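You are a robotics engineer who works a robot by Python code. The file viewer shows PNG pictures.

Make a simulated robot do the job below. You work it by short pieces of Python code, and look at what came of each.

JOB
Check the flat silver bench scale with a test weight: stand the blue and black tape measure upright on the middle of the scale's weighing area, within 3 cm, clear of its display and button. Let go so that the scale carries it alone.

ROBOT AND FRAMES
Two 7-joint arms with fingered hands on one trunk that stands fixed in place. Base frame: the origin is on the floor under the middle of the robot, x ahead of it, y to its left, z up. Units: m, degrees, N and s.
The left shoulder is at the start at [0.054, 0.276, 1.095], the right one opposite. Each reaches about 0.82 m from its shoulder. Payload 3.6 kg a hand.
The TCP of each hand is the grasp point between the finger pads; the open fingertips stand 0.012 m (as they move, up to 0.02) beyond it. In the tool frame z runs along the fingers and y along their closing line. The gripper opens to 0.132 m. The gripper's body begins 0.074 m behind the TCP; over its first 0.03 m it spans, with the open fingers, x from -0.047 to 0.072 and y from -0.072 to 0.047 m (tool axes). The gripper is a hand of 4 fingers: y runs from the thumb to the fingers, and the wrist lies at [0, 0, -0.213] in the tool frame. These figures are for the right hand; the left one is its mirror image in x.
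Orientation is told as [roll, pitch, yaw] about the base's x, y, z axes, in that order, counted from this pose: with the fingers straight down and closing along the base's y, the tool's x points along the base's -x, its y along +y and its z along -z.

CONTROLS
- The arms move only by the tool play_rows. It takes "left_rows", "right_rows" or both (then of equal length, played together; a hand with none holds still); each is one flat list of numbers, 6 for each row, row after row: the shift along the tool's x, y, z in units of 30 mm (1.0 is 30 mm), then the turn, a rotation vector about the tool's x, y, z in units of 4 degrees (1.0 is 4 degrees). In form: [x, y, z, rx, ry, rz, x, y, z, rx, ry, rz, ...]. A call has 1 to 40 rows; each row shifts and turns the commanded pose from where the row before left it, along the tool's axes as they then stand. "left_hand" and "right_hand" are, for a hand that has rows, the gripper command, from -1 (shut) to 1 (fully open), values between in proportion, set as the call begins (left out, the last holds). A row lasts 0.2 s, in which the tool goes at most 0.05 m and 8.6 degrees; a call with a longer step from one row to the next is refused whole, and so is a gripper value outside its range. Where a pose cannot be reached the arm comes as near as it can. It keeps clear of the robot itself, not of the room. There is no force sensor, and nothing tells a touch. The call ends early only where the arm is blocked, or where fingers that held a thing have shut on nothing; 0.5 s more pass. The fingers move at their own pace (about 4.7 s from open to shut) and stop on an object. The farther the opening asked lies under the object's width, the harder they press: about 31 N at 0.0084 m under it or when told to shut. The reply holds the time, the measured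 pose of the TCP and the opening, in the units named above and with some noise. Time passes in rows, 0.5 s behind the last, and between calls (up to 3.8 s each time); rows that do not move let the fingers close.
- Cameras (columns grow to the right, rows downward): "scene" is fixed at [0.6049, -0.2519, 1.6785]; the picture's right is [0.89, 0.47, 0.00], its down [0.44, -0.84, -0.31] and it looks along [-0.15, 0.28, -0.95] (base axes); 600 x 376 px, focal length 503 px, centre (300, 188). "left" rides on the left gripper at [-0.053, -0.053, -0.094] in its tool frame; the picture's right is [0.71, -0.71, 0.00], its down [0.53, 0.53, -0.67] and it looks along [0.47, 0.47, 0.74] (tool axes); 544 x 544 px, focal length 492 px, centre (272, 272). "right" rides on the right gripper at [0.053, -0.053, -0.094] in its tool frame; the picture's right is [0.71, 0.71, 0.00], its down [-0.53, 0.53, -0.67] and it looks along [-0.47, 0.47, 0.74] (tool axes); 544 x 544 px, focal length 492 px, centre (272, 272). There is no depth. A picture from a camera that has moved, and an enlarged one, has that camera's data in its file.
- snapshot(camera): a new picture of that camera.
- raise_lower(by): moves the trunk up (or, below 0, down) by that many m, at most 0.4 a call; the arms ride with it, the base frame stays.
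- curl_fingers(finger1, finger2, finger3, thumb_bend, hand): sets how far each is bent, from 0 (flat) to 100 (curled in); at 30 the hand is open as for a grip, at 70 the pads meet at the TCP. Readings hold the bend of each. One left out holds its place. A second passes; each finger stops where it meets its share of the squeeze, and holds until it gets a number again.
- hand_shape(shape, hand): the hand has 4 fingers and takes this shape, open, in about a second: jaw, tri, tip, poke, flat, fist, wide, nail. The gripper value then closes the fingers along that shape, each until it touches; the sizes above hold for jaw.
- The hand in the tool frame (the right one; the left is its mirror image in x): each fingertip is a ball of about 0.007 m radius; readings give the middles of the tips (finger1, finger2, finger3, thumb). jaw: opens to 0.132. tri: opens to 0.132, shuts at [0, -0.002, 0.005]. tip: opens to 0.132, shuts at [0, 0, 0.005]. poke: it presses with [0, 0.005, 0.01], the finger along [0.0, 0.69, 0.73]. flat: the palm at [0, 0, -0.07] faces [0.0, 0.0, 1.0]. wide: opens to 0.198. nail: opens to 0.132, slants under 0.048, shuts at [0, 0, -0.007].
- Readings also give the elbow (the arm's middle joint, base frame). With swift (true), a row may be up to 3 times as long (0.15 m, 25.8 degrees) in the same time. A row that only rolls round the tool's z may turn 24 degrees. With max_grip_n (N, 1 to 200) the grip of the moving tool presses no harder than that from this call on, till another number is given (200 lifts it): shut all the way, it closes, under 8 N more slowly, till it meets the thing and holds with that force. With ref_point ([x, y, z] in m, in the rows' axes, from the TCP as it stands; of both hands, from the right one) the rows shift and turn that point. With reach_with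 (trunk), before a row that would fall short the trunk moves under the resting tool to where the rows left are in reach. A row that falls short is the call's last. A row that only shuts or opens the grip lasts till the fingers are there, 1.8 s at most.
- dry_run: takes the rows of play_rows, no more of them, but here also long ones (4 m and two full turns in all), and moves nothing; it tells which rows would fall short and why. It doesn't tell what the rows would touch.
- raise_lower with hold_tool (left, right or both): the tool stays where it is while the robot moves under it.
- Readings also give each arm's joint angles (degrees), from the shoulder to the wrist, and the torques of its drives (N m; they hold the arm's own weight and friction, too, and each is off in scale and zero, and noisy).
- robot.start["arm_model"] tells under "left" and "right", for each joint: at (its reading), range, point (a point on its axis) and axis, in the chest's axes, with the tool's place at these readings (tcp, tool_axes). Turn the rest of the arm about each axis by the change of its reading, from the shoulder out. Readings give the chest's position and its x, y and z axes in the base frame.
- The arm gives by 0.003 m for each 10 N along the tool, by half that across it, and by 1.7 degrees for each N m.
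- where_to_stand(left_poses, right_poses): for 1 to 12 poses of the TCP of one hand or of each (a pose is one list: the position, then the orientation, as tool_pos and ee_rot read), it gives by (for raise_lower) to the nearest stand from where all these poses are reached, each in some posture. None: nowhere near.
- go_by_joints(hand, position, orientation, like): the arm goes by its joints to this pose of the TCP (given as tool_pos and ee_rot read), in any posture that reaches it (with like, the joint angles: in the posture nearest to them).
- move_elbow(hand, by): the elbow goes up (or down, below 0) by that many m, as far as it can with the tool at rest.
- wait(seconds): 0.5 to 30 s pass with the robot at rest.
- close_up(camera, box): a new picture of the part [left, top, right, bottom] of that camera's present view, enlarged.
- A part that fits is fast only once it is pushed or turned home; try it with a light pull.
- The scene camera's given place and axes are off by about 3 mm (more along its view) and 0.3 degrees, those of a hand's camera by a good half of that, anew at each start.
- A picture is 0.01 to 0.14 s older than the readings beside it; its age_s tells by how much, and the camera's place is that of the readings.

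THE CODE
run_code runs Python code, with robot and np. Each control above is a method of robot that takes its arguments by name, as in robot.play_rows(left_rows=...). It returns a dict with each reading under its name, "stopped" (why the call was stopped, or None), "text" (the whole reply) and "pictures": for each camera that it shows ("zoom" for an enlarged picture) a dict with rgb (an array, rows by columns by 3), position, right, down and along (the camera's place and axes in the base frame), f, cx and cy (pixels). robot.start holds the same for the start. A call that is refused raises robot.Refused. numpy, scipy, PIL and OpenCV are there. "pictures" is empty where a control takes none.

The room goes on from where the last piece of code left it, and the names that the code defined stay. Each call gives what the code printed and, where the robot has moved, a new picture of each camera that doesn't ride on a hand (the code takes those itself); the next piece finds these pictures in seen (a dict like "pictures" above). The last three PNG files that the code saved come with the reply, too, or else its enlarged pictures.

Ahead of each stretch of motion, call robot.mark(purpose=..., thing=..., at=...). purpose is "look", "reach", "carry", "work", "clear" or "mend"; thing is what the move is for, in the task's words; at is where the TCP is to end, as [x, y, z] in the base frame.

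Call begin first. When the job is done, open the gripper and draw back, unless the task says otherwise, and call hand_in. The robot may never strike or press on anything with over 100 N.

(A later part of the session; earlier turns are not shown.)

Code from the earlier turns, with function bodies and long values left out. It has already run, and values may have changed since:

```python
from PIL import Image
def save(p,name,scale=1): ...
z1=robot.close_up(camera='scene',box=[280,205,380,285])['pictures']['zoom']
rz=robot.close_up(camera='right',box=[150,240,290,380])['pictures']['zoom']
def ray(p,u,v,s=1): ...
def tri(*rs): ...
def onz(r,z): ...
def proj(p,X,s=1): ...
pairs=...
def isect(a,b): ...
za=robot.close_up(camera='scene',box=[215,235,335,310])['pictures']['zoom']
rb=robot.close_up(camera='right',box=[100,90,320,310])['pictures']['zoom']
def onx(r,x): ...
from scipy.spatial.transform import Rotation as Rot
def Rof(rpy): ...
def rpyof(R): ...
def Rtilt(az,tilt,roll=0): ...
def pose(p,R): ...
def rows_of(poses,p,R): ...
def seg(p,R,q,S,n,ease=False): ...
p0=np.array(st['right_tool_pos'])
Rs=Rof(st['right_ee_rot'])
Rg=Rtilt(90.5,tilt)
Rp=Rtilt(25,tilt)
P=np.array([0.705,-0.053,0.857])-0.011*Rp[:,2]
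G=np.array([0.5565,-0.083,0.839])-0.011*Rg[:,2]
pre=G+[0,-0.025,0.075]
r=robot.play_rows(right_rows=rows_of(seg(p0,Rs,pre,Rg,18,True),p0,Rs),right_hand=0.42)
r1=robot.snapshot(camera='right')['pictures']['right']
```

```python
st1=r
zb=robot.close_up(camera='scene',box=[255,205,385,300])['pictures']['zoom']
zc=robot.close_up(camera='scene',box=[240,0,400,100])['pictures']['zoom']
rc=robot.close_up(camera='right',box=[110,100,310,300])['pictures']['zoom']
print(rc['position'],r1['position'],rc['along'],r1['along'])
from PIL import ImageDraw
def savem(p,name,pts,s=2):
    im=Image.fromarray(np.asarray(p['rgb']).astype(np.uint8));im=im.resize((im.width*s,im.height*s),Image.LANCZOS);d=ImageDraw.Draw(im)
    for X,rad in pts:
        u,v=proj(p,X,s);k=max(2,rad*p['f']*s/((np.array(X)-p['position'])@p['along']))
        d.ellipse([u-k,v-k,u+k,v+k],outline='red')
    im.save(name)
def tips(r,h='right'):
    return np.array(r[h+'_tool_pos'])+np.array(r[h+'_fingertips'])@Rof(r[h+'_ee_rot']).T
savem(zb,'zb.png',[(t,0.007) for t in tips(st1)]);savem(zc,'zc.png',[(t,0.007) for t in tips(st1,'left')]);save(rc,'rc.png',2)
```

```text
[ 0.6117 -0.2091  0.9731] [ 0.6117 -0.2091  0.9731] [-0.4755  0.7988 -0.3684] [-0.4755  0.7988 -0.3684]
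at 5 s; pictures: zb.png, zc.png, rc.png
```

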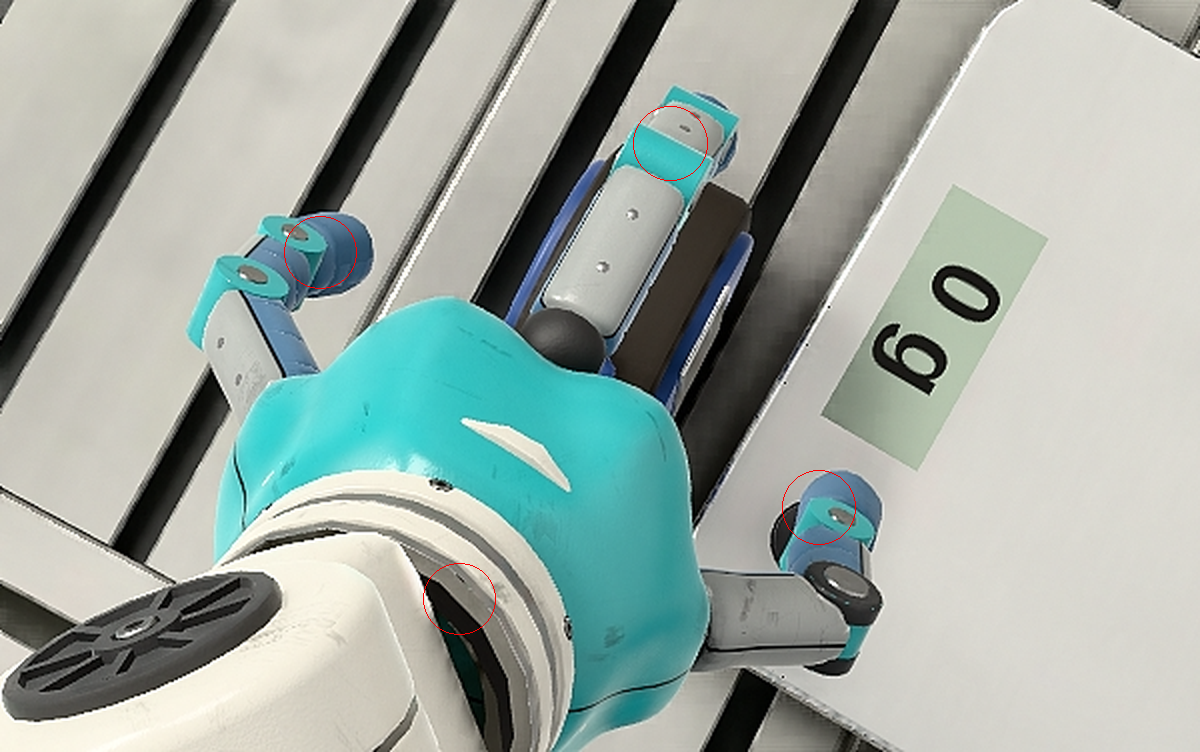

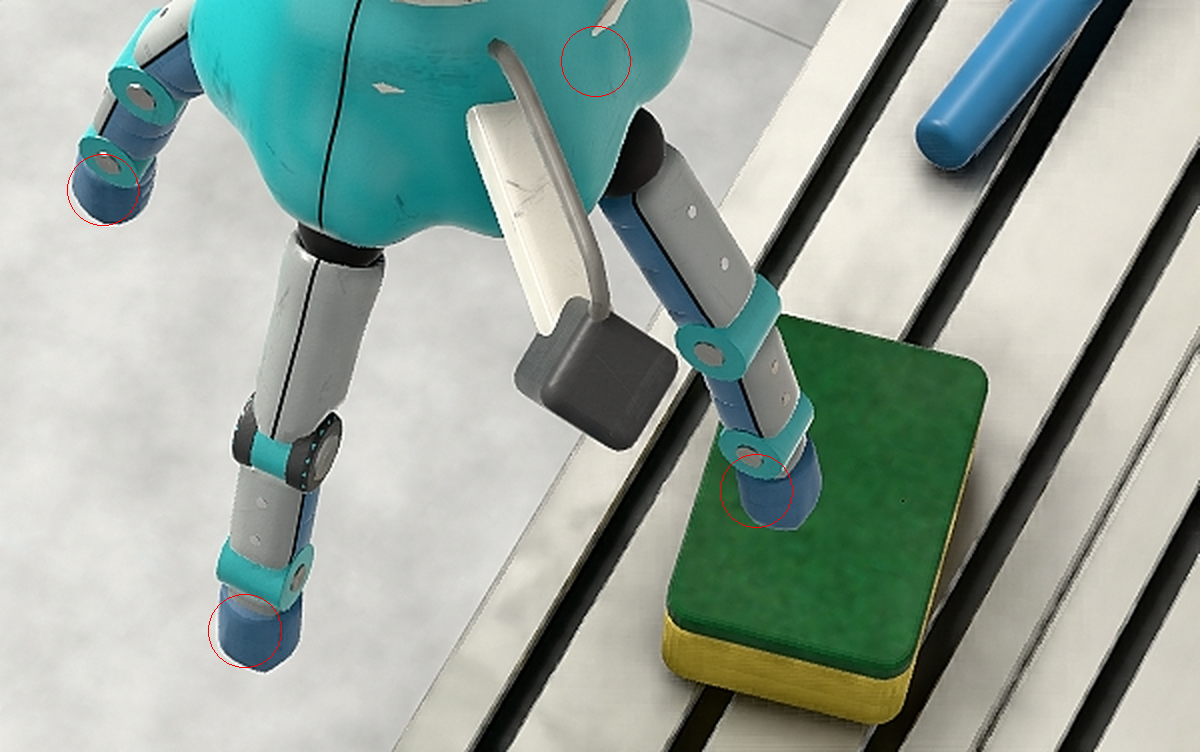

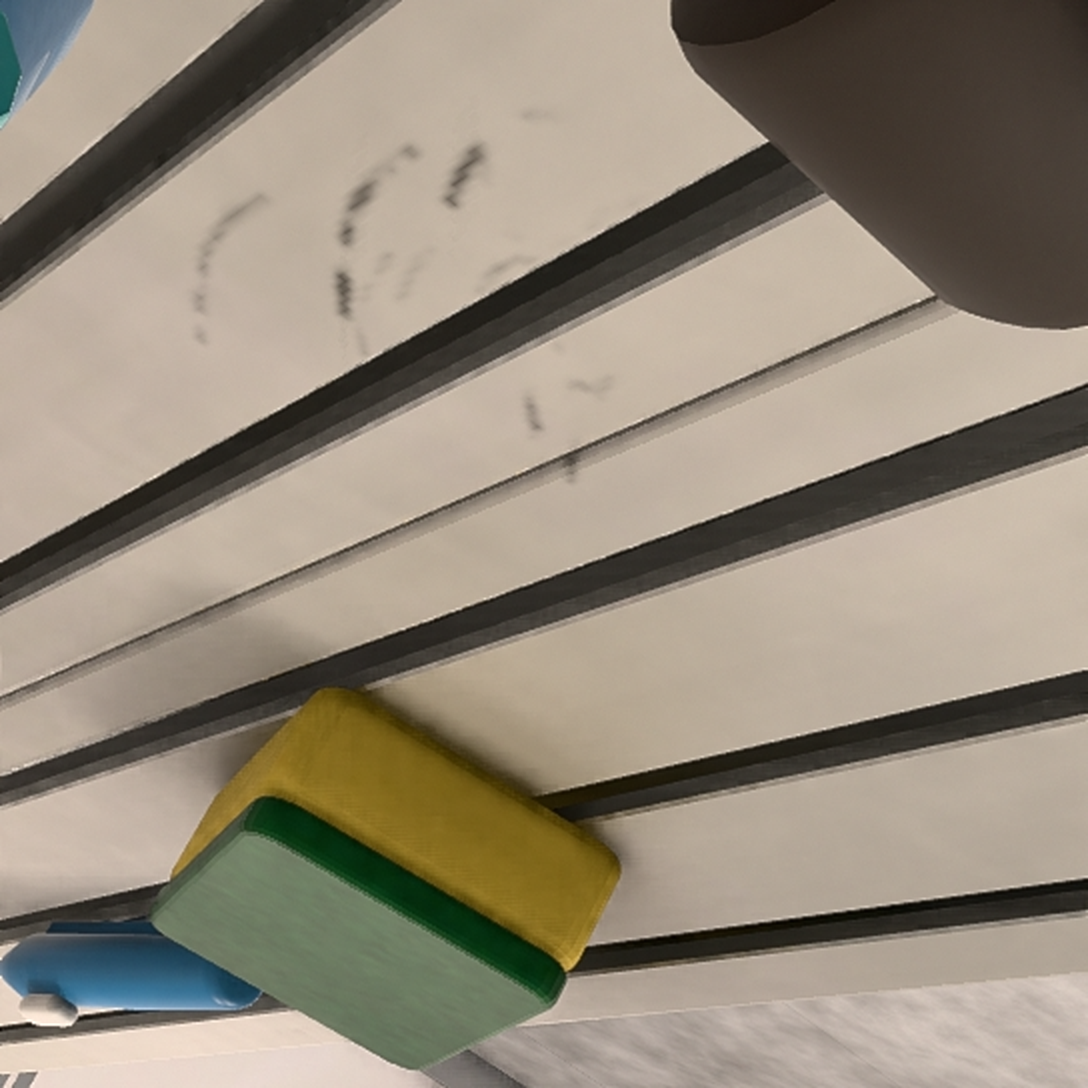

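```python
from scipy.optimize import least_squares
def corr(p,c):
    M=np.c_[p['right'],p['down'],p['along']];q=dict(p)
    q['position']=np.array(p['position'])+M@c[:3]
    N=M@Rot.from_rotvec(c[3:]).as_matrix()
    q['right'],q['down'],q['along']=N.T
    return q
obs={k:[('s',z1,a,2),('r0',rz,b,2)] for k,(a,b) in pairs.items()}
obs['lock']=[('s',z1,(471,458),6),('r0',rz,(465,635),8),('r1',r1,(682,205),8)]
obs['disp_near_0'].append(('r1',r1,(326,37),2))
obs['clipa']=[('s',z1,(660,340),4),('r1',r1,(483,182),3)]
obs['clipb']=[('s',z1,(604,448),4),('r1',r1,(555,136),3)]
for i,(a,b) in enumerate([((205,267),(758,242)),((430,389),(566,424)),((658,512),(394,589)),((887,636),(240,735))]):
    obs['t%d'%i]=[('s',za,a,2),('r0',rb,b,2)]
keys=list(obs);X0=np.array([tri(*[ray(p,*uv,2) for _,p,uv,_ in obs[k]])[0] for k in keys])
tr=tips(st1);tl=tips(st1,'left')
known=[(zb,tr[1],(337,252)),(zb,tr[3],(841,505)),(zc,tl[1-1],(779,492)),(zc,tl[2],(113,187)),(zc,tl[3],(260,632))]
def res(x):
    cs,cr,c0,c1=x[:24].reshape(4,6);X=x[24:].reshape(-1,3);o=[]
    o+=list(cs/np.array([.003,.003,.006]+[.005]*3))+list(cr/np.array([.002,.002,.003]+[.003]*3))
    for c in (c0,c1): o+=list(c/np.array([.0005]*3+[.0015]*3))
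    for k,Y in zip(keys,X):
        for c,p,uv,sg in obs[k]:
            q=corr(p,{'s':cs,'r0':cr+c0,'r1':cr+c1}[c]);o+=list((proj(q,Y,2)-uv)/sg)
    for p,Y,uv in known:o+=list((proj(corr(p,cs),Y,2)-uv)/6)
    return np.array(o)
sol=least_squares(res,np.r_[np.zeros(24),X0.ravel()],x_scale=0.003)
cs,cr,c0,c1=sol.x[:24].reshape(4,6);print(sol.cost,sol.x[:24].reshape(4,6).round(4))
sd=np.sqrt(np.diag(np.linalg.inv(sol.jac.T@sol.jac)))[24:].reshape(-1,3)
for k,Y,s in zip(keys,sol.x[24:].reshape(-1,3),sd):print(k,Y.round(4),s.round(4))
```

```text
4.216091120474608 [[-0.0003 -0.0004  0.0015 -0.0006 -0.0043 -0.0003]
 [-0.0003 -0.0008 -0.0036  0.0003 -0.0013  0.0019]
 [ 0.0001  0.0001  0.     -0.0003 -0.0001  0.0005]
 [-0.0001 -0.0001 -0.0001  0.0004 -0.0002 -0.    ]]
disp_far_g [ 0.6253 -0.0771  0.8158] [0.0009 0.0011 0.0033]
disp_far_0 [ 0.6284 -0.0171  0.8159] [0.0009 0.0013 0.0033]
disp_near_0 [ 0.6044 -0.016   0.8162] [0.0008 0.0013 0.0033]
Tjunction [ 0.6154 -0.1014  0.8188] [0.0009 0.001  0.0033]
Tfoot [ 0.6076 -0.101   0.8187] [0.0009 0.001  0.0033]
lock [ 0.5527 -0.1033  0.8612] [0.001  0.0011 0.0031]
yellow_a [ 0.5436 -0.1171  0.8108] [0.0008 0.001  0.0033]
yellow_b [ 0.5618 -0.117   0.8105] [0.0008 0.001  0.0033]
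clipa [ 0.5725 -0.069   0.858 ] [0.0009 0.0013 0.003 ]
clipb [ 0.5725 -0.091   0.8589] [0.0009 0.0012 0.0031]
t0 [ 0.4297 -0.171   0.7976] [0.001  0.0009 0.0037]
t1 [ 0.4751 -0.1711  0.7972] [0.0009 0.0009 0.0036]
t2 [ 0.5204 -0.1711  0.7974] [0.0009 0.0009 0.0035]
t3 [ 0.5653 -0.1712  0.7972] [0.0009 0.0009 0.0035]
at 5 s; pictures: none, as the robot has not moved
```

```python
def cur(r): return np.array(r['right_tool_pos']),Rof(r['right_ee_rot'])
def show(r): print(r['stopped'],*[(k,r[k]) for k in r if k.startswith('right')],sep='\n');print(tips(r).round(4))
G=np.array([0.5535,-0.086,0.8445])-0.006*Rg[:,2]
p,R=cur(st1)
robot.mark(purpose='reach',thing='blue and black tape measure',at=[float(a) for a in G])
r=robot.play_rows(right_rows=rows_of(seg(p,R,G,Rg,7,True),p,R));show(r);print(G)
r2=robot.snapshot(camera='right')['pictures']['right'];save(r2,'r2.png',2)
zb2=robot.close_up(camera='scene',box=[255,205,385,300])['pictures']['zoom'];save(zb2,'zb2.png',2)
```

```text
None
('right_tool_pos', [0.5514, -0.0891, 0.849])
('right_ee_rot', [0.3, -32.9, 90.3])
('right_gripper_width', 0.0926)
('right_shape', 'jaw')
('right_bend', [42.0, 42.0, 42.0, 42.0])
('right_fingertips', [[0.0527, 0.0002, 0.0062], [0.0003, 0.053, 0.0058], [-0.0516, 0.0002, 0.006], [0.0005, -0.0546, 0.0051]])
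('right_joint angles', [65.9, 36.1, -47.5, 76.2, 91.0, -76.9, -136.1])
('right_joint torques', [15.69, 3.99, 5.08, 1.57, -0.01, 0.5, -0.01])
('right_elbow', [0.3301, -0.3869, 0.9866])
("right joints allow a turn about the tool's z of", [310.0, -30.0])
[[ 0.5514 -0.13    0.8152]
 [ 0.4984 -0.0866  0.8442]
 [ 0.5509 -0.0425  0.872 ]
 [ 0.606  -0.0863  0.8442]]
[ 0.55352852 -0.08926771  0.84953202]
at 6 s; pictures: scene, r2.png, zb2.png
```

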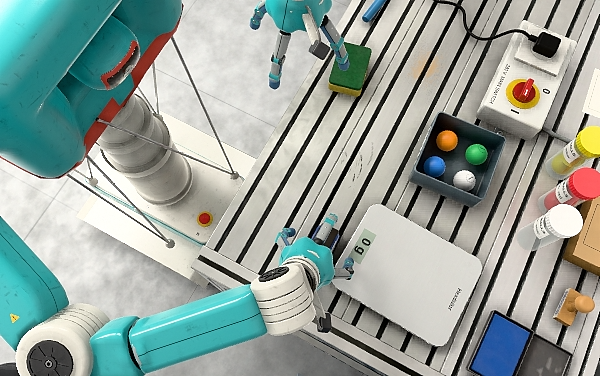

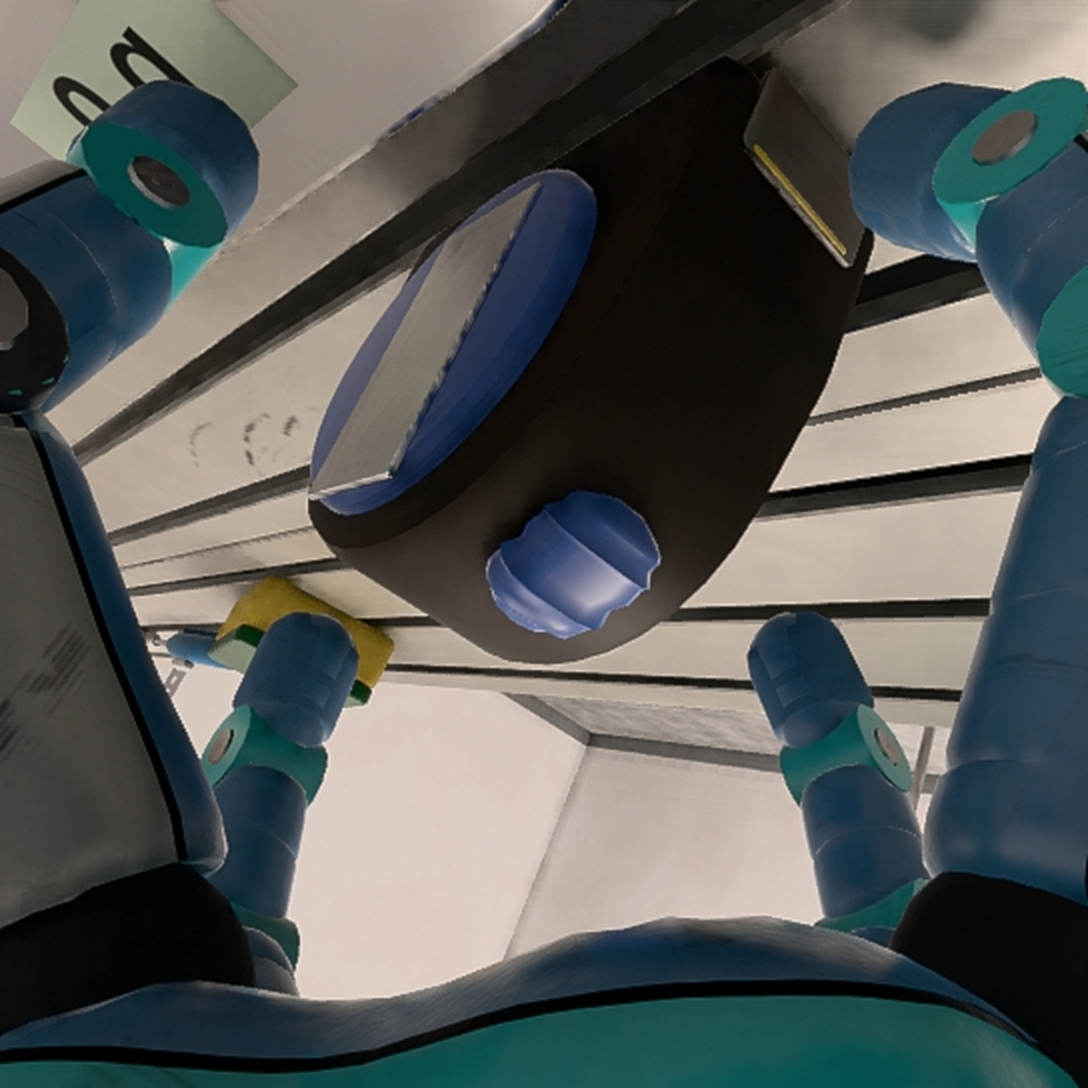

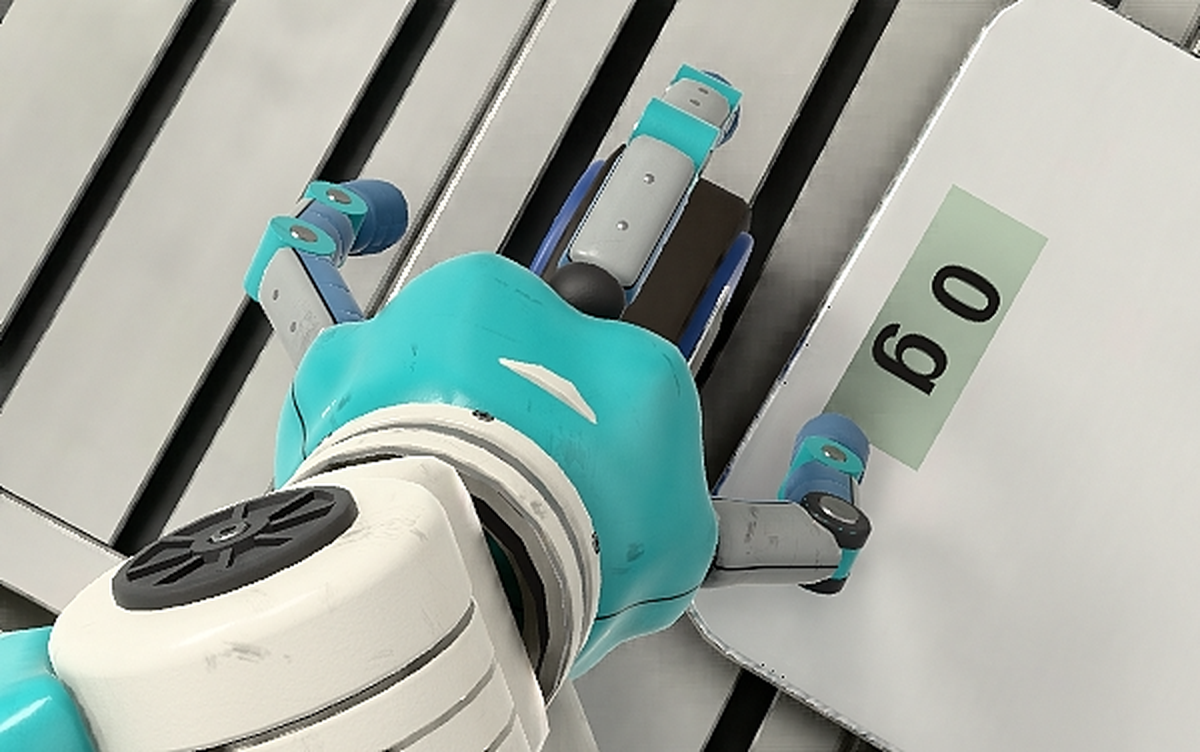

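```python
q2=corr(r2,cr);qs=corr(z1,cs);q0=corr(rz,cr+c0);q1=corr(r1,cr+c1)
print('yel_b',tri(ray(qs,474,595,2),ray(q0,364,298,2),ray(q2,757,148,2)))
print('yel_a',tri(ray(qs,386,549,2),ray(q0,462,217,2),ray(q2,845,255,2)))
print('clipb',tri(ray(qs,604,448,2),ray(q1,555,136,2),ray(q2,390,474,2)))
print('disp_near_g',tri(ray(qs,768,492,2),ray(q2,298,85,2)))
print('disp_far_0',tri(ray(qs,1039,283,2),ray(q2,10,121,2)))
robot.mark(purpose='reach',thing='blue and black tape measure',at=[float(a) for a in G])
r=robot.play_rows(right_rows=[0.0]*6,right_hand=-1,max_grip_n=20);show(r)
r3=robot.snapshot(camera='right');show(r3);save(r3['pictures']['right'],'r3.png',2)
```

```text
yel_b (array([ 0.5615, -0.1169,  0.8119]), [0.0004, 0.0009, 0.001])
yel_a (array([ 0.5435, -0.1169,  0.812 ]), [0.0004, 0.0009, 0.0011])
clipb (array([ 0.5726, -0.0914,  0.8599]), [0.0002, 0.0005, 0.0003])
disp_near_g (array([ 0.601 , -0.0765,  0.8191]), [0.0001, 0.0001])
disp_far_0 (array([ 0.6281, -0.0178,  0.8183]), [0.0002, 0.0002])
None
('right_tool_pos', [0.5513, -0.0897, 0.8493])
('right_ee_rot', [0.2, -32.9, 90.4])
('right_gripper_width', 0.0506)
('right_shape', 'jaw')
('right_bend', [51.0, 66.0, 53.0, 54.0])
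('right_fingertips', [[0.0376, 0.0007, 0.005], [0.0002, 0.0137, 0.0033], [-0.0354, 0.0001, 0.0039], [-0.0001, -0.0269, 0.0015]])
('right_joint angles', [66.0, 36.2, -47.5, 76.3, 90.9, -76.9, -136.0])
('right_joint torques', [14.69, 4.5, 4.09, 1.03, -0.05, 0.37, -0.06])
('right_elbow', [0.3307, -0.3876, 0.9914])
("right joints allow a turn about the tool's z of", [310.0, -30.0])
[[ 0.5508 -0.1186  0.8247]
 [ 0.5376 -0.0882  0.8465]
 [ 0.551  -0.0579  0.8653]
 [ 0.5782 -0.0886  0.848 ]]
None
Traceback (most recent call last):
  File "code15", line 9, in <module>
    r3=robot.snapshot(camera='right');show(r3);save(r3['pictures']['right'],'r3.png',2)
                                      ~~~~^^^^
  File "code14", line 2, in show
    def show(r): print(r['stopped'],*[(k,r[k]) for k in r if k.startswith('right')],sep='\n');print(tips(r).round(4))
                                                                                                    ~~~~^^^
  File "code12", line 14, in tips
    return np.array(r[h+'_tool_pos'])+np.array(r[h+'_fingertips'])@Rof(r[h+'_ee_rot']).T
                    ~^^^^^^^^^^^^^^^
KeyError: 'right_tool_pos'
at 10 s; pictures: scene
```

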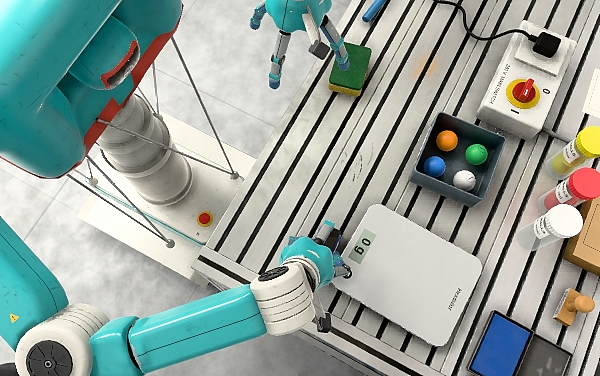

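```python
stg=r
r3=robot.snapshot(camera='right')['pictures']['right'];save(r3,'r3.png',2)
zb3=robot.close_up(camera='scene',box=[255,205,385,300])['pictures']['zoom'];save(zb3,'zb3.png',2)
print(stg['text'])
```

```text
clock: 9.7
left_tool_pos: [0.4, 0.1268, 1.0467]
left_ee_rot: [-0.1, 0.1, 0.0]
left_gripper_width: 0.1319
left_shape: jaw
left_bend: [30.0, 30.0, 30.0, 30.0]
left_fingertips: [[-0.0728, -0.0005, 0.0049], [-0.0004, 0.073, 0.0046], [0.0723, 0.0, 0.0045], [-0.0001, -0.0734, 0.005]]
left_joint angles: [93.7, 45.4, -49.7, 105.3, -74.7, 111.6, -6.1]
left_joint torques: [9.47, 5.17, 7.74, -1.33, 0.07, -0.04, -0.03]
left_elbow: [0.3412, 0.39, 1.1494]
right_tool_pos: [0.5513, -0.0897, 0.8493]
right_ee_rot: [0.2, -32.9, 90.4]
right_gripper_width: 0.0506
right_shape: jaw
right_bend: [51.0, 66.0, 53.0, 54.0]
right_fingertips: [[0.0376, 0.0007, 0.005], [0.0002, 0.0137, 0.0033], [-0.0354, 0.0001, 0.0039], [-0.0001, -0.0269, 0.0015]]
right_joint angles: [66.0, 36.2, -47.5, 76.3, 90.9, -76.9, -136.0]
right_joint torques: [14.69, 4.5, 4.09, 1.03, -0.05, 0.37, -0.06]
right_elbow: [0.3307, -0.3876, 0.9914]
right joints allow a turn about the tool's z of: [310.0, -30.0]
trunk travel left (down, up): [-0.353, 0.323]
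chest position: [0.0136, 0.0001, 1.0734]
chest axes: [[0.998, 0.0, -0.0627], [0.0, 1.0, 0.0], [0.0627, 0.0, 0.998]]
at 10 s; pictures: r3.png, zb3.png
```

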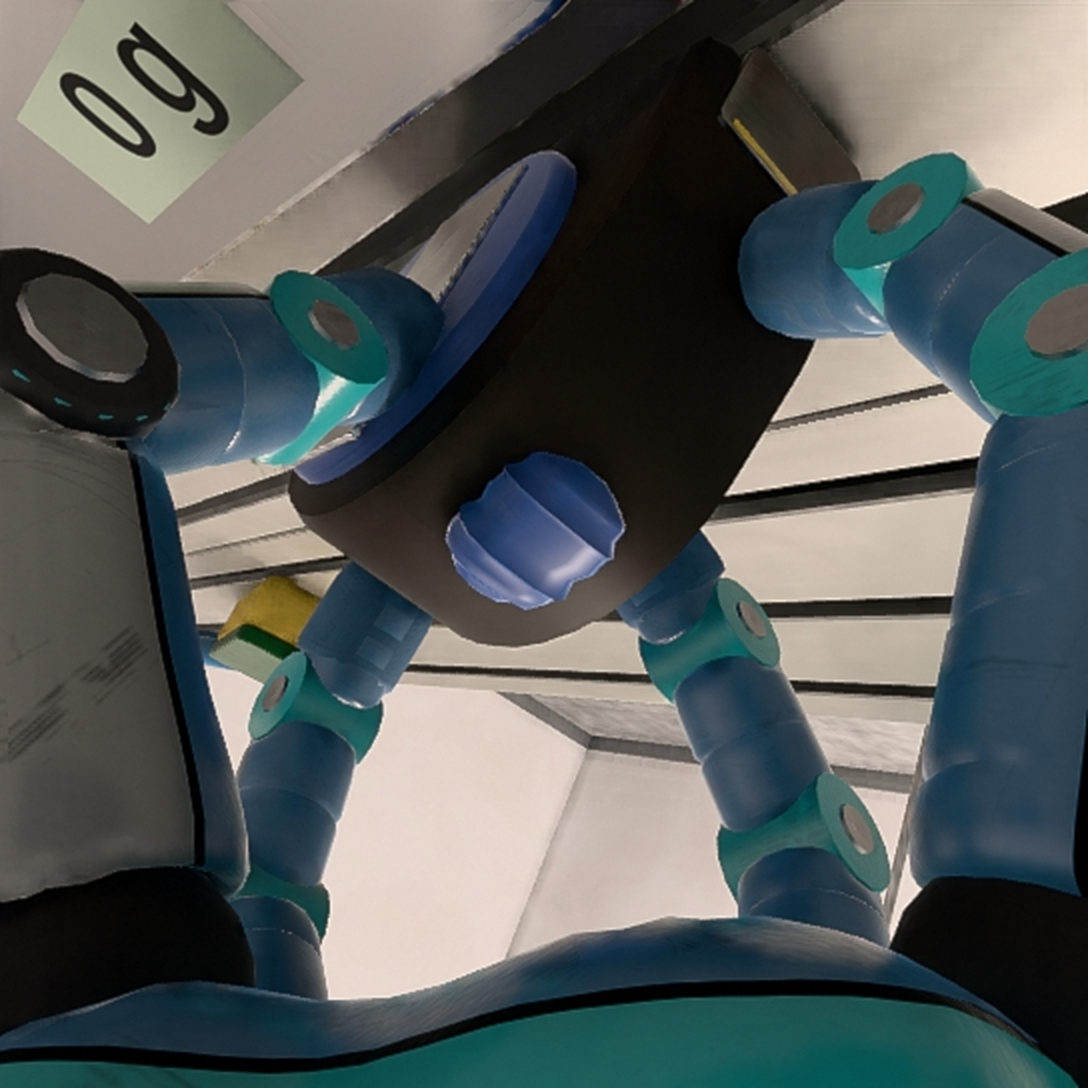

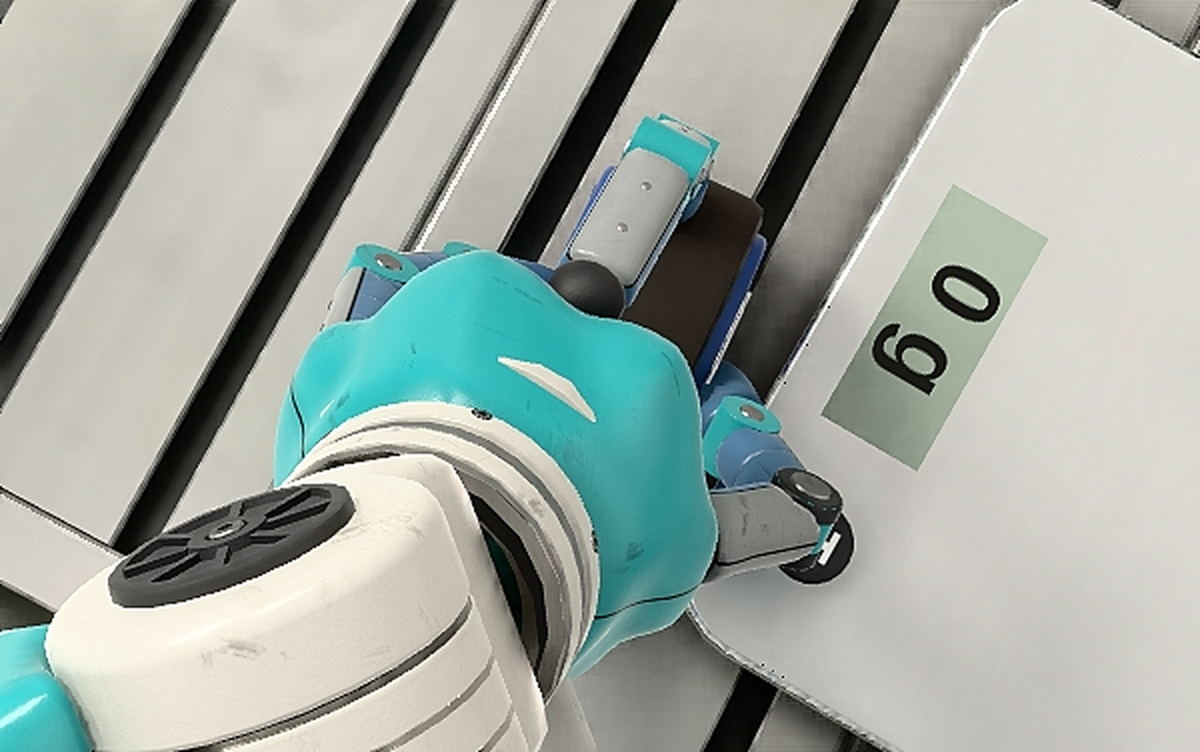

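```python
pg,Rgm=cur(stg)
obj=np.array([0.556,-0.0795,0.799])
Rz=Rot.from_euler('z',-62,degrees=True).as_matrix()
Rp=Rz@Rgm
T=np.array([0.711,-0.053,0.799+0.0187])
P=T+Rz@(pg-obj);print(P,rpyof(Rp))
up=pg+[0.003,0,0.048]
full=seg(pg,Rgm,up,Rgm,5,True)+seg(up,Rgm,P+[0,0,0.02],Rp,14,True)+seg(P+[0,0,0.02],Rp,P,Rp,4,True)
d=robot.dry_run(right_rows=rows_of(full,pg,Rgm));print(d['text'])
if 'every row is in reach' in d['text']:
    robot.mark(purpose='carry',thing='blue and black tape measure',at=[float(a) for a in P])
    r=robot.play_rows(right_rows=rows_of(full[:5],pg,Rgm));show(r)
    r4=robot.snapshot(camera='right')['pictures']['right'];save(r4,'r4.png',2)
```

```text
[ 0.69978742 -0.05363876  0.868     ] [  0.2 -32.9  28.4]
every row is in reach
right fingertips at the last pose, as now bent (base frame): [[0.676, -0.067, 0.844], [0.696, -0.04, 0.866], [0.729, -0.038, 0.884], [0.715, -0.076, 0.867]]
None
('right_tool_pos', [0.5555, -0.0901, 0.8971])
('right_ee_rot', [0.3, -32.8, 90.3])
('right_gripper_width', 0.0506)
('right_shape', 'jaw')
('right_bend', [52.0, 68.0, 54.0, 54.0])
('right_fingertips', [[0.0366, 0.0002, 0.0054], [0.0, 0.013, 0.0029], [-0.0338, 0.0002, 0.0042], [0.0, -0.029, 0.0031]])
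('right_joint angles', [70.6, 37.4, -46.7, 76.1, 93.9, -80.2, -134.0])
('right_joint torques', [16.43, 4.69, 5.95, 0.96, 0.29, 0.75, -0.1])
('right_elbow', [0.339, -0.3868, 1.0179])
("right joints allow a turn about the tool's z of", [310.0, -30.0])
[[ 0.5554 -0.1179  0.8727]
 [ 0.5425 -0.0886  0.8947]
 [ 0.5551 -0.0594  0.9119]
 [ 0.5845 -0.0882  0.8944]]
at 11 s; pictures: scene, r4.png
```

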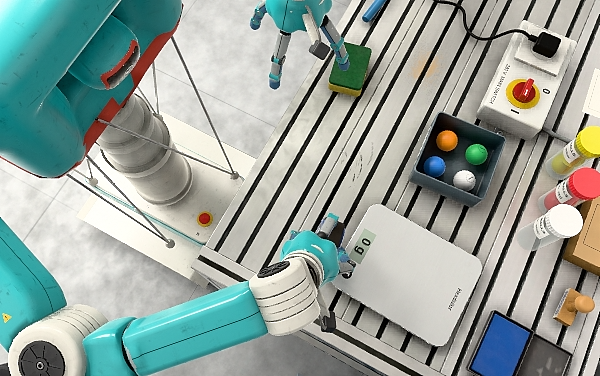

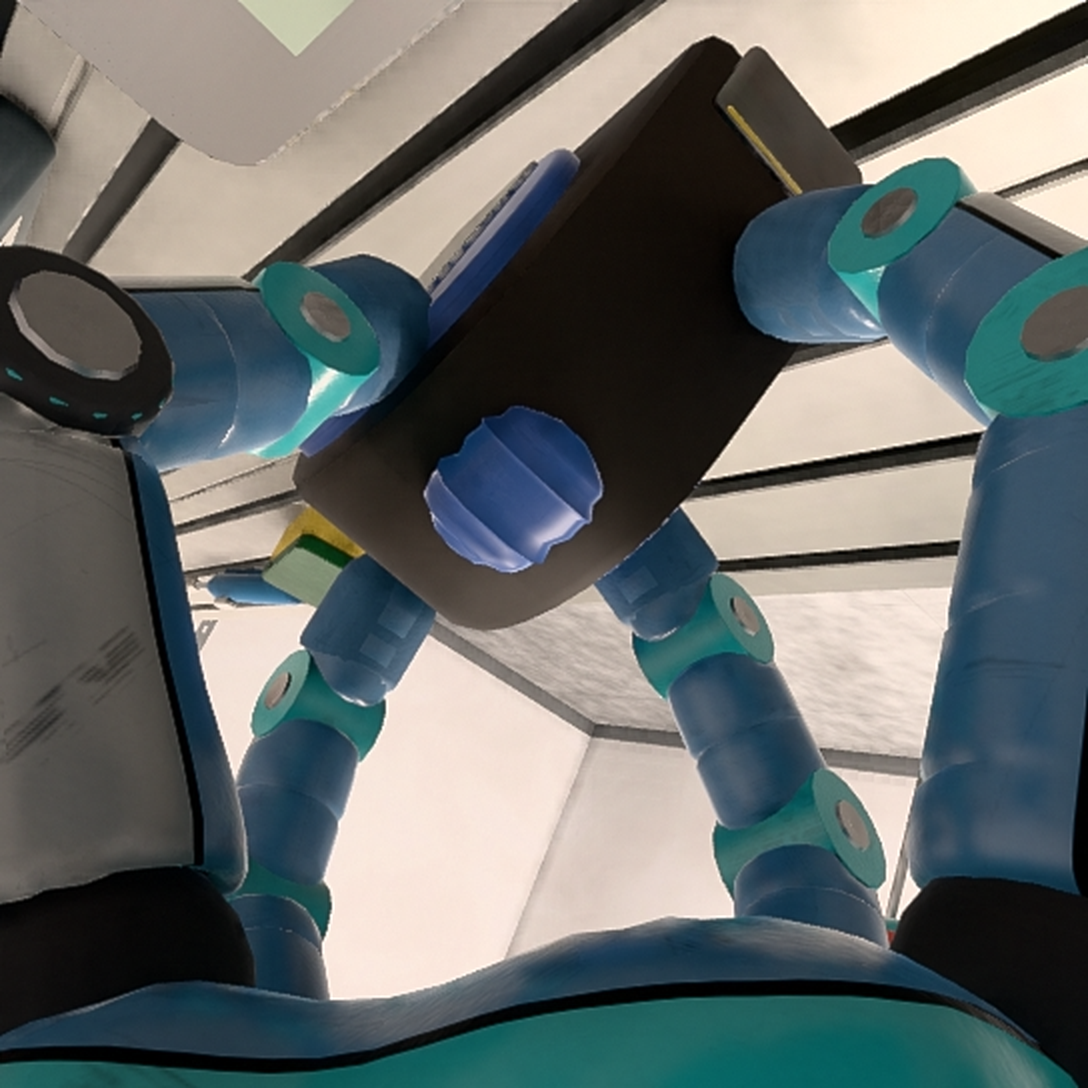

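```python
stu=r
def crop(p,box,s):
    im=Image.fromarray(np.asarray(p['rgb']).astype(np.uint8)).crop(box)
    im=im.resize((im.width*s,im.height*s),Image.BICUBIC)
    return im.point(lambda v:255*(v/255)**0.6)
W=Image.new('RGB',(1500,1050))
for i,p in enumerate((r2,r4)): W.paste(crop(p,(200,0,450,350),3),(750*i,0))
W.save('cmp.png')
zb4=robot.close_up(camera='scene',box=[280,200,380,270])['pictures']['zoom'];save(zb4,'zb4.png',2)
W=Image.new('RGB',(1500,500))
W.paste(crop(r1,(290,50,390,150),5),(0,0));W.paste(crop(r2,(236,232,336,332),5),(500,0));W.paste(crop(r4,(206,195,306,295),5),(1000,0));W.save('lock.png')
```

```text
at 11 s; pictures: cmp.png, zb4.png, lock.png
```

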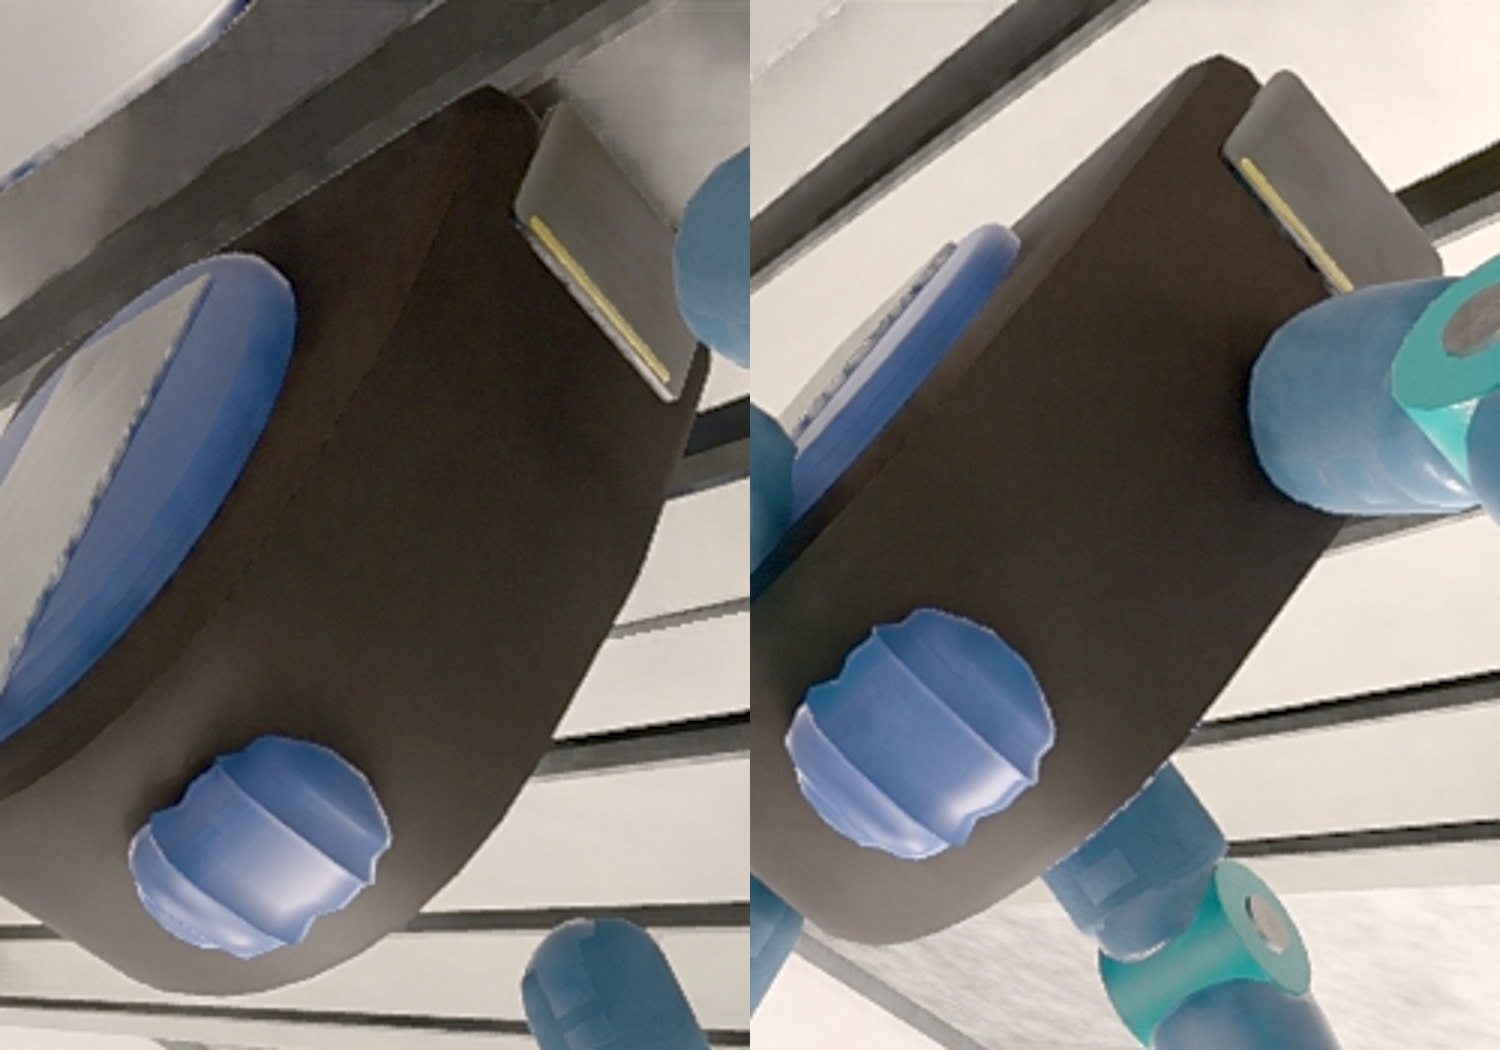

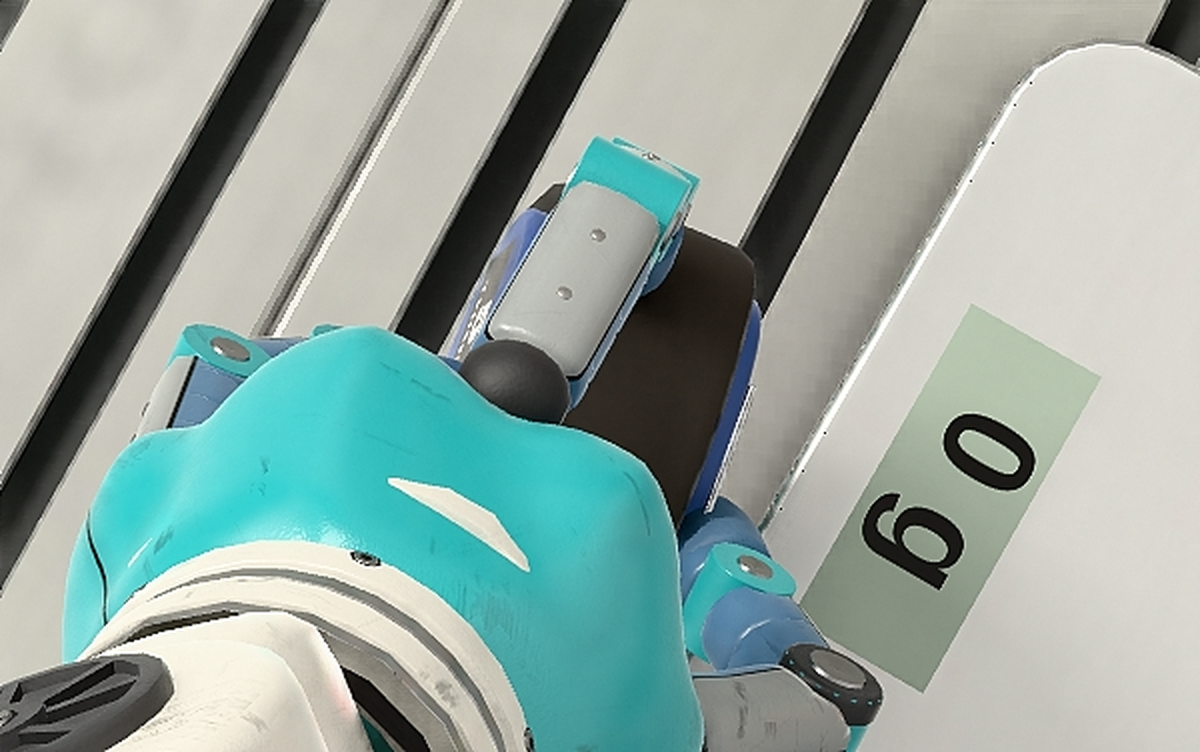

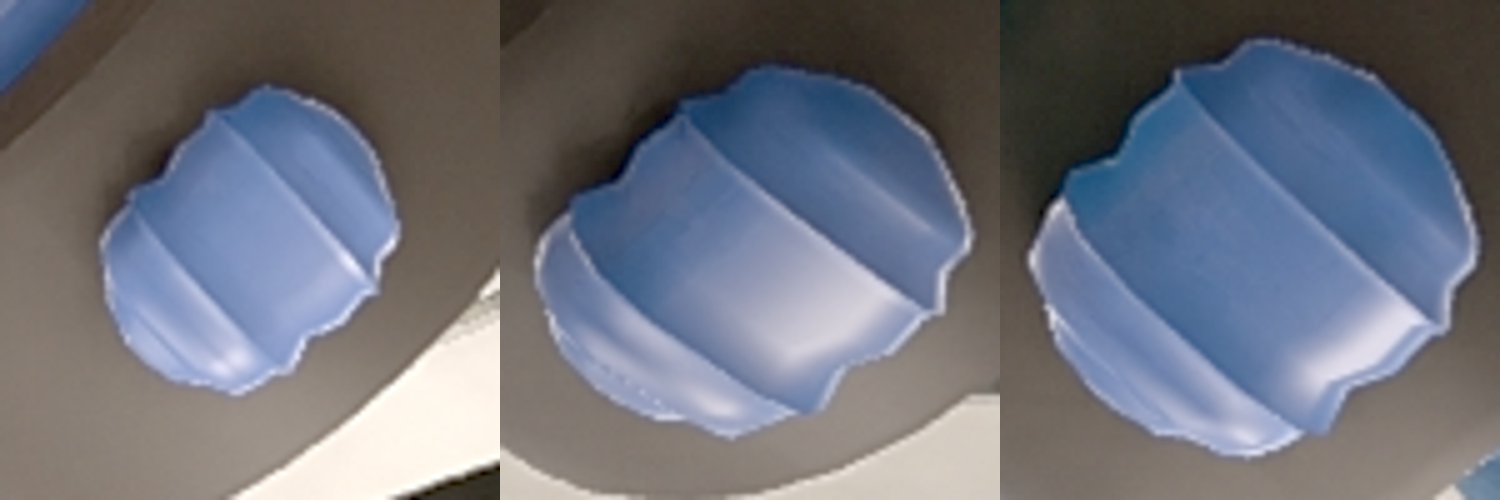

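```python
def ony(r,y):
    o,d=r;return o+d*(y-o[1])/d[1]
c2=lambda u,v:(200+u/3,v/3)
c4=lambda u,v:(200+(u-750)/3,v/3)
l1=lambda u,v:(290+u/5,50+v/5);l2=lambda u,v:(236+(u-500)/5,232+v/5);l4=lambda u,v:(206+(u-1000)/5,195+v/5)
def snap(X,rr):
    o,d=rr;return o+d*((np.array(X)-o)@d)
M={};U={}
for i,(a,b,c) in enumerate([((212,110),(682,103),(1177,72)),((377,291),(940,314),(1446,330)),((131,192),(574,196),(1068,175)),((291,370),(815,413),(1322,433))]):
    X,e=tri(ray(q1,*l1(*a)),ray(q2,*l2(*b)));M['l%d'%i]=snap(X,ray(q2,*l2(*b)));U['l%d'%i]=l4(*c);print(X,e)
M['yb']=snap([0.5615,-0.1169,0.8119],ray(q2,*c2(534,218)));U['yb']=c4(1244,160)
M['hb']=ony(ray(q2,*c2(561,102)),M['yb'][1]);U['hb']=c4(1283,69)
M['cb']=ony(ray(q2,*c2(487,86)),-0.1115);U['cb']=c4(1219,55)
M['clb']=onx(ray(q2,*c2(212,274)),0.5726);U['clb']=c4(956,243)
for k in M:print(k,np.round(M[k],4))
Ms=[snap([0.5725,-0.069,0.859],ray(qs,660,340,2)),snap([0.5726,-0.0914,0.8595],ray(qs,604,448,2))]
O=np.array([0.5527,-0.0795,0.799])
def fit(ph,U,ps=None,Us=None):
    def f(x):
        Rr=Rot.from_rotvec(x[3:]).as_matrix();o=[]
        for k in U:o+=list((proj(corr(ph,cr),Rr@(M[k]-O)+x[:3])-U[k])/0.7)
        if ps is not None:
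            e=[proj(corr(ps,cs),Rr@(m-O)+x[:3],2)-u for m,u in zip(Ms,Us)]
            o+=list((e[0]+e[1])/2/8)+list((e[0]-e[1])/3)
        return o
    s=least_squares(f,np.r_[ph['position']+0.12*ph['along'],0,0,0])
    print('cost',s.cost,'base centre',s.x[:3].round(4),'rot',np.degrees(s.x[3:]).round(1),'sd',np.degrees(np.sqrt(np.diag(np.linalg.inv(s.jac.T@s.jac)))[3:]).round(1))
    return s.x[:3],Rot.from_rotvec(s.x[3:]).as_matrix()
fit(r4,U)
po,Ro=fit(r4,U,zb4,[(752,386),(709,511)]);print(Ro[:,2])
```

```text
[ 0.5625 -0.1077  0.86  ] [0.0001, 0.0001]
[ 0.547  -0.1086  0.8609] [0.0002, 0.0002]
[ 0.5621 -0.1019  0.8636] [0.0, 0.0]
[ 0.5474 -0.1036  0.866 ] [0.0002, 0.0002]
l0 [ 0.5626 -0.1076  0.86  ]
l1 [ 0.5471 -0.1085  0.861 ]
l2 [ 0.5622 -0.1019  0.8636]
l3 [ 0.5476 -0.1034  0.866 ]
yb [ 0.5618 -0.1161  0.8124]
hb [ 0.5637 -0.1161  0.8016]
cb [ 0.5677 -0.1115  0.8011]
clb [ 0.5726 -0.0906  0.8155]
cost 6.852204049986828 base centre [ 0.5527 -0.0777  0.845 ] rot [0.8 8.4 7.2] sd [0.4 0.2 0.5]
cost 19.11300102604555 base centre [ 0.5526 -0.0776  0.8448] rot [0.7 8.4 7.2] sd [0.3 0.2 0.4]
[ 0.14619886 -0.00239665  0.98925232]
at 11 s; pictures: none, as the robot has not moved
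```

```python
pu,Ru=cur(stu)
def upr(Ro):
    a=np.cross(Ro[:,2],[0,0,1]);return Rot.from_rotvec(a/np.linalg.norm(a)*np.arcsin(np.linalg.norm(a))).as_matrix()
D=Rot.from_euler('z',-50,degrees=True).as_matrix()@upr(Ro)
Rp=D@Ru;P=T+D@(pu-po);print(P,rpyof(Rp),Rp[:,2])
full=seg(pu,Ru,P+[0,0,0.016],Rp,15,True)+seg(P+[0,0,0.016],Rp,P,Rp,4,True)
d=robot.dry_run(right_rows=rows_of(full,pu,Ru));print(d['text'])
if 'every row is in reach' in d['text']:
    robot.mark(purpose='carry',thing='blue and black tape measure',at=[float(a) for a in P])
    r=robot.play_rows(right_rows=rows_of(full[:15],pu,Ru));show(r);stc=r
    r5=robot.snapshot(camera='right')['pictures']['right'];save(r5,'r5.png',2)
    W=Image.new('RGB',(1500,1050))
    for i,p in enumerate((r4,r5)): W.paste(crop(p,(200,0,450,350),3),(750*i,0))
    W.save('cmp.png')
```

```text
[ 0.6984623  -0.05724245  0.86990782] [ -9.65068688 -32.22382804  45.6578886 ] [ 0.48731406  0.25878566 -0.83399939]
every row is in reach
right fingertips at the last pose, as now bent (base frame): [[0.68, -0.077, 0.847], [0.692, -0.045, 0.866], [0.721, -0.034, 0.886], [0.719, -0.077, 0.872]]
None
('right_tool_pos', [0.6983, -0.0567, 0.8867])
('right_ee_rot', [-9.4, -32.6, 45.8])
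('right_gripper_width', 0.0265)
('right_shape', 'jaw')
('right_bend', [73.0, 65.0, 75.0, 57.0])
('right_fingertips', [[0.0062, -0.0002, -0.0021], [-0.0004, 0.0063, 0.01], [-0.0016, 0.0004, -0.002], [0.0003, -0.0236, 0.0032]])
('right_joint angles', [81.4, 21.6, -55.0, 52.0, 62.7, -63.7, -88.7])
('right_joint torques', [18.46, 3.81, 4.01, 0.43, -0.29, 0.88, -0.16])
('right_elbow', [0.362, -0.2888, 1.0434])
("right joints allow a turn about the tool's z of", [290.0, -80.0])
[[ 0.6938 -0.0612  0.8851]
 [ 0.6993 -0.0491  0.8777]
 [ 0.698  -0.056   0.8892]
 [ 0.7149 -0.0737  0.8871]]
at 15 s; pictures: scene, r5.png, cmp.png
```

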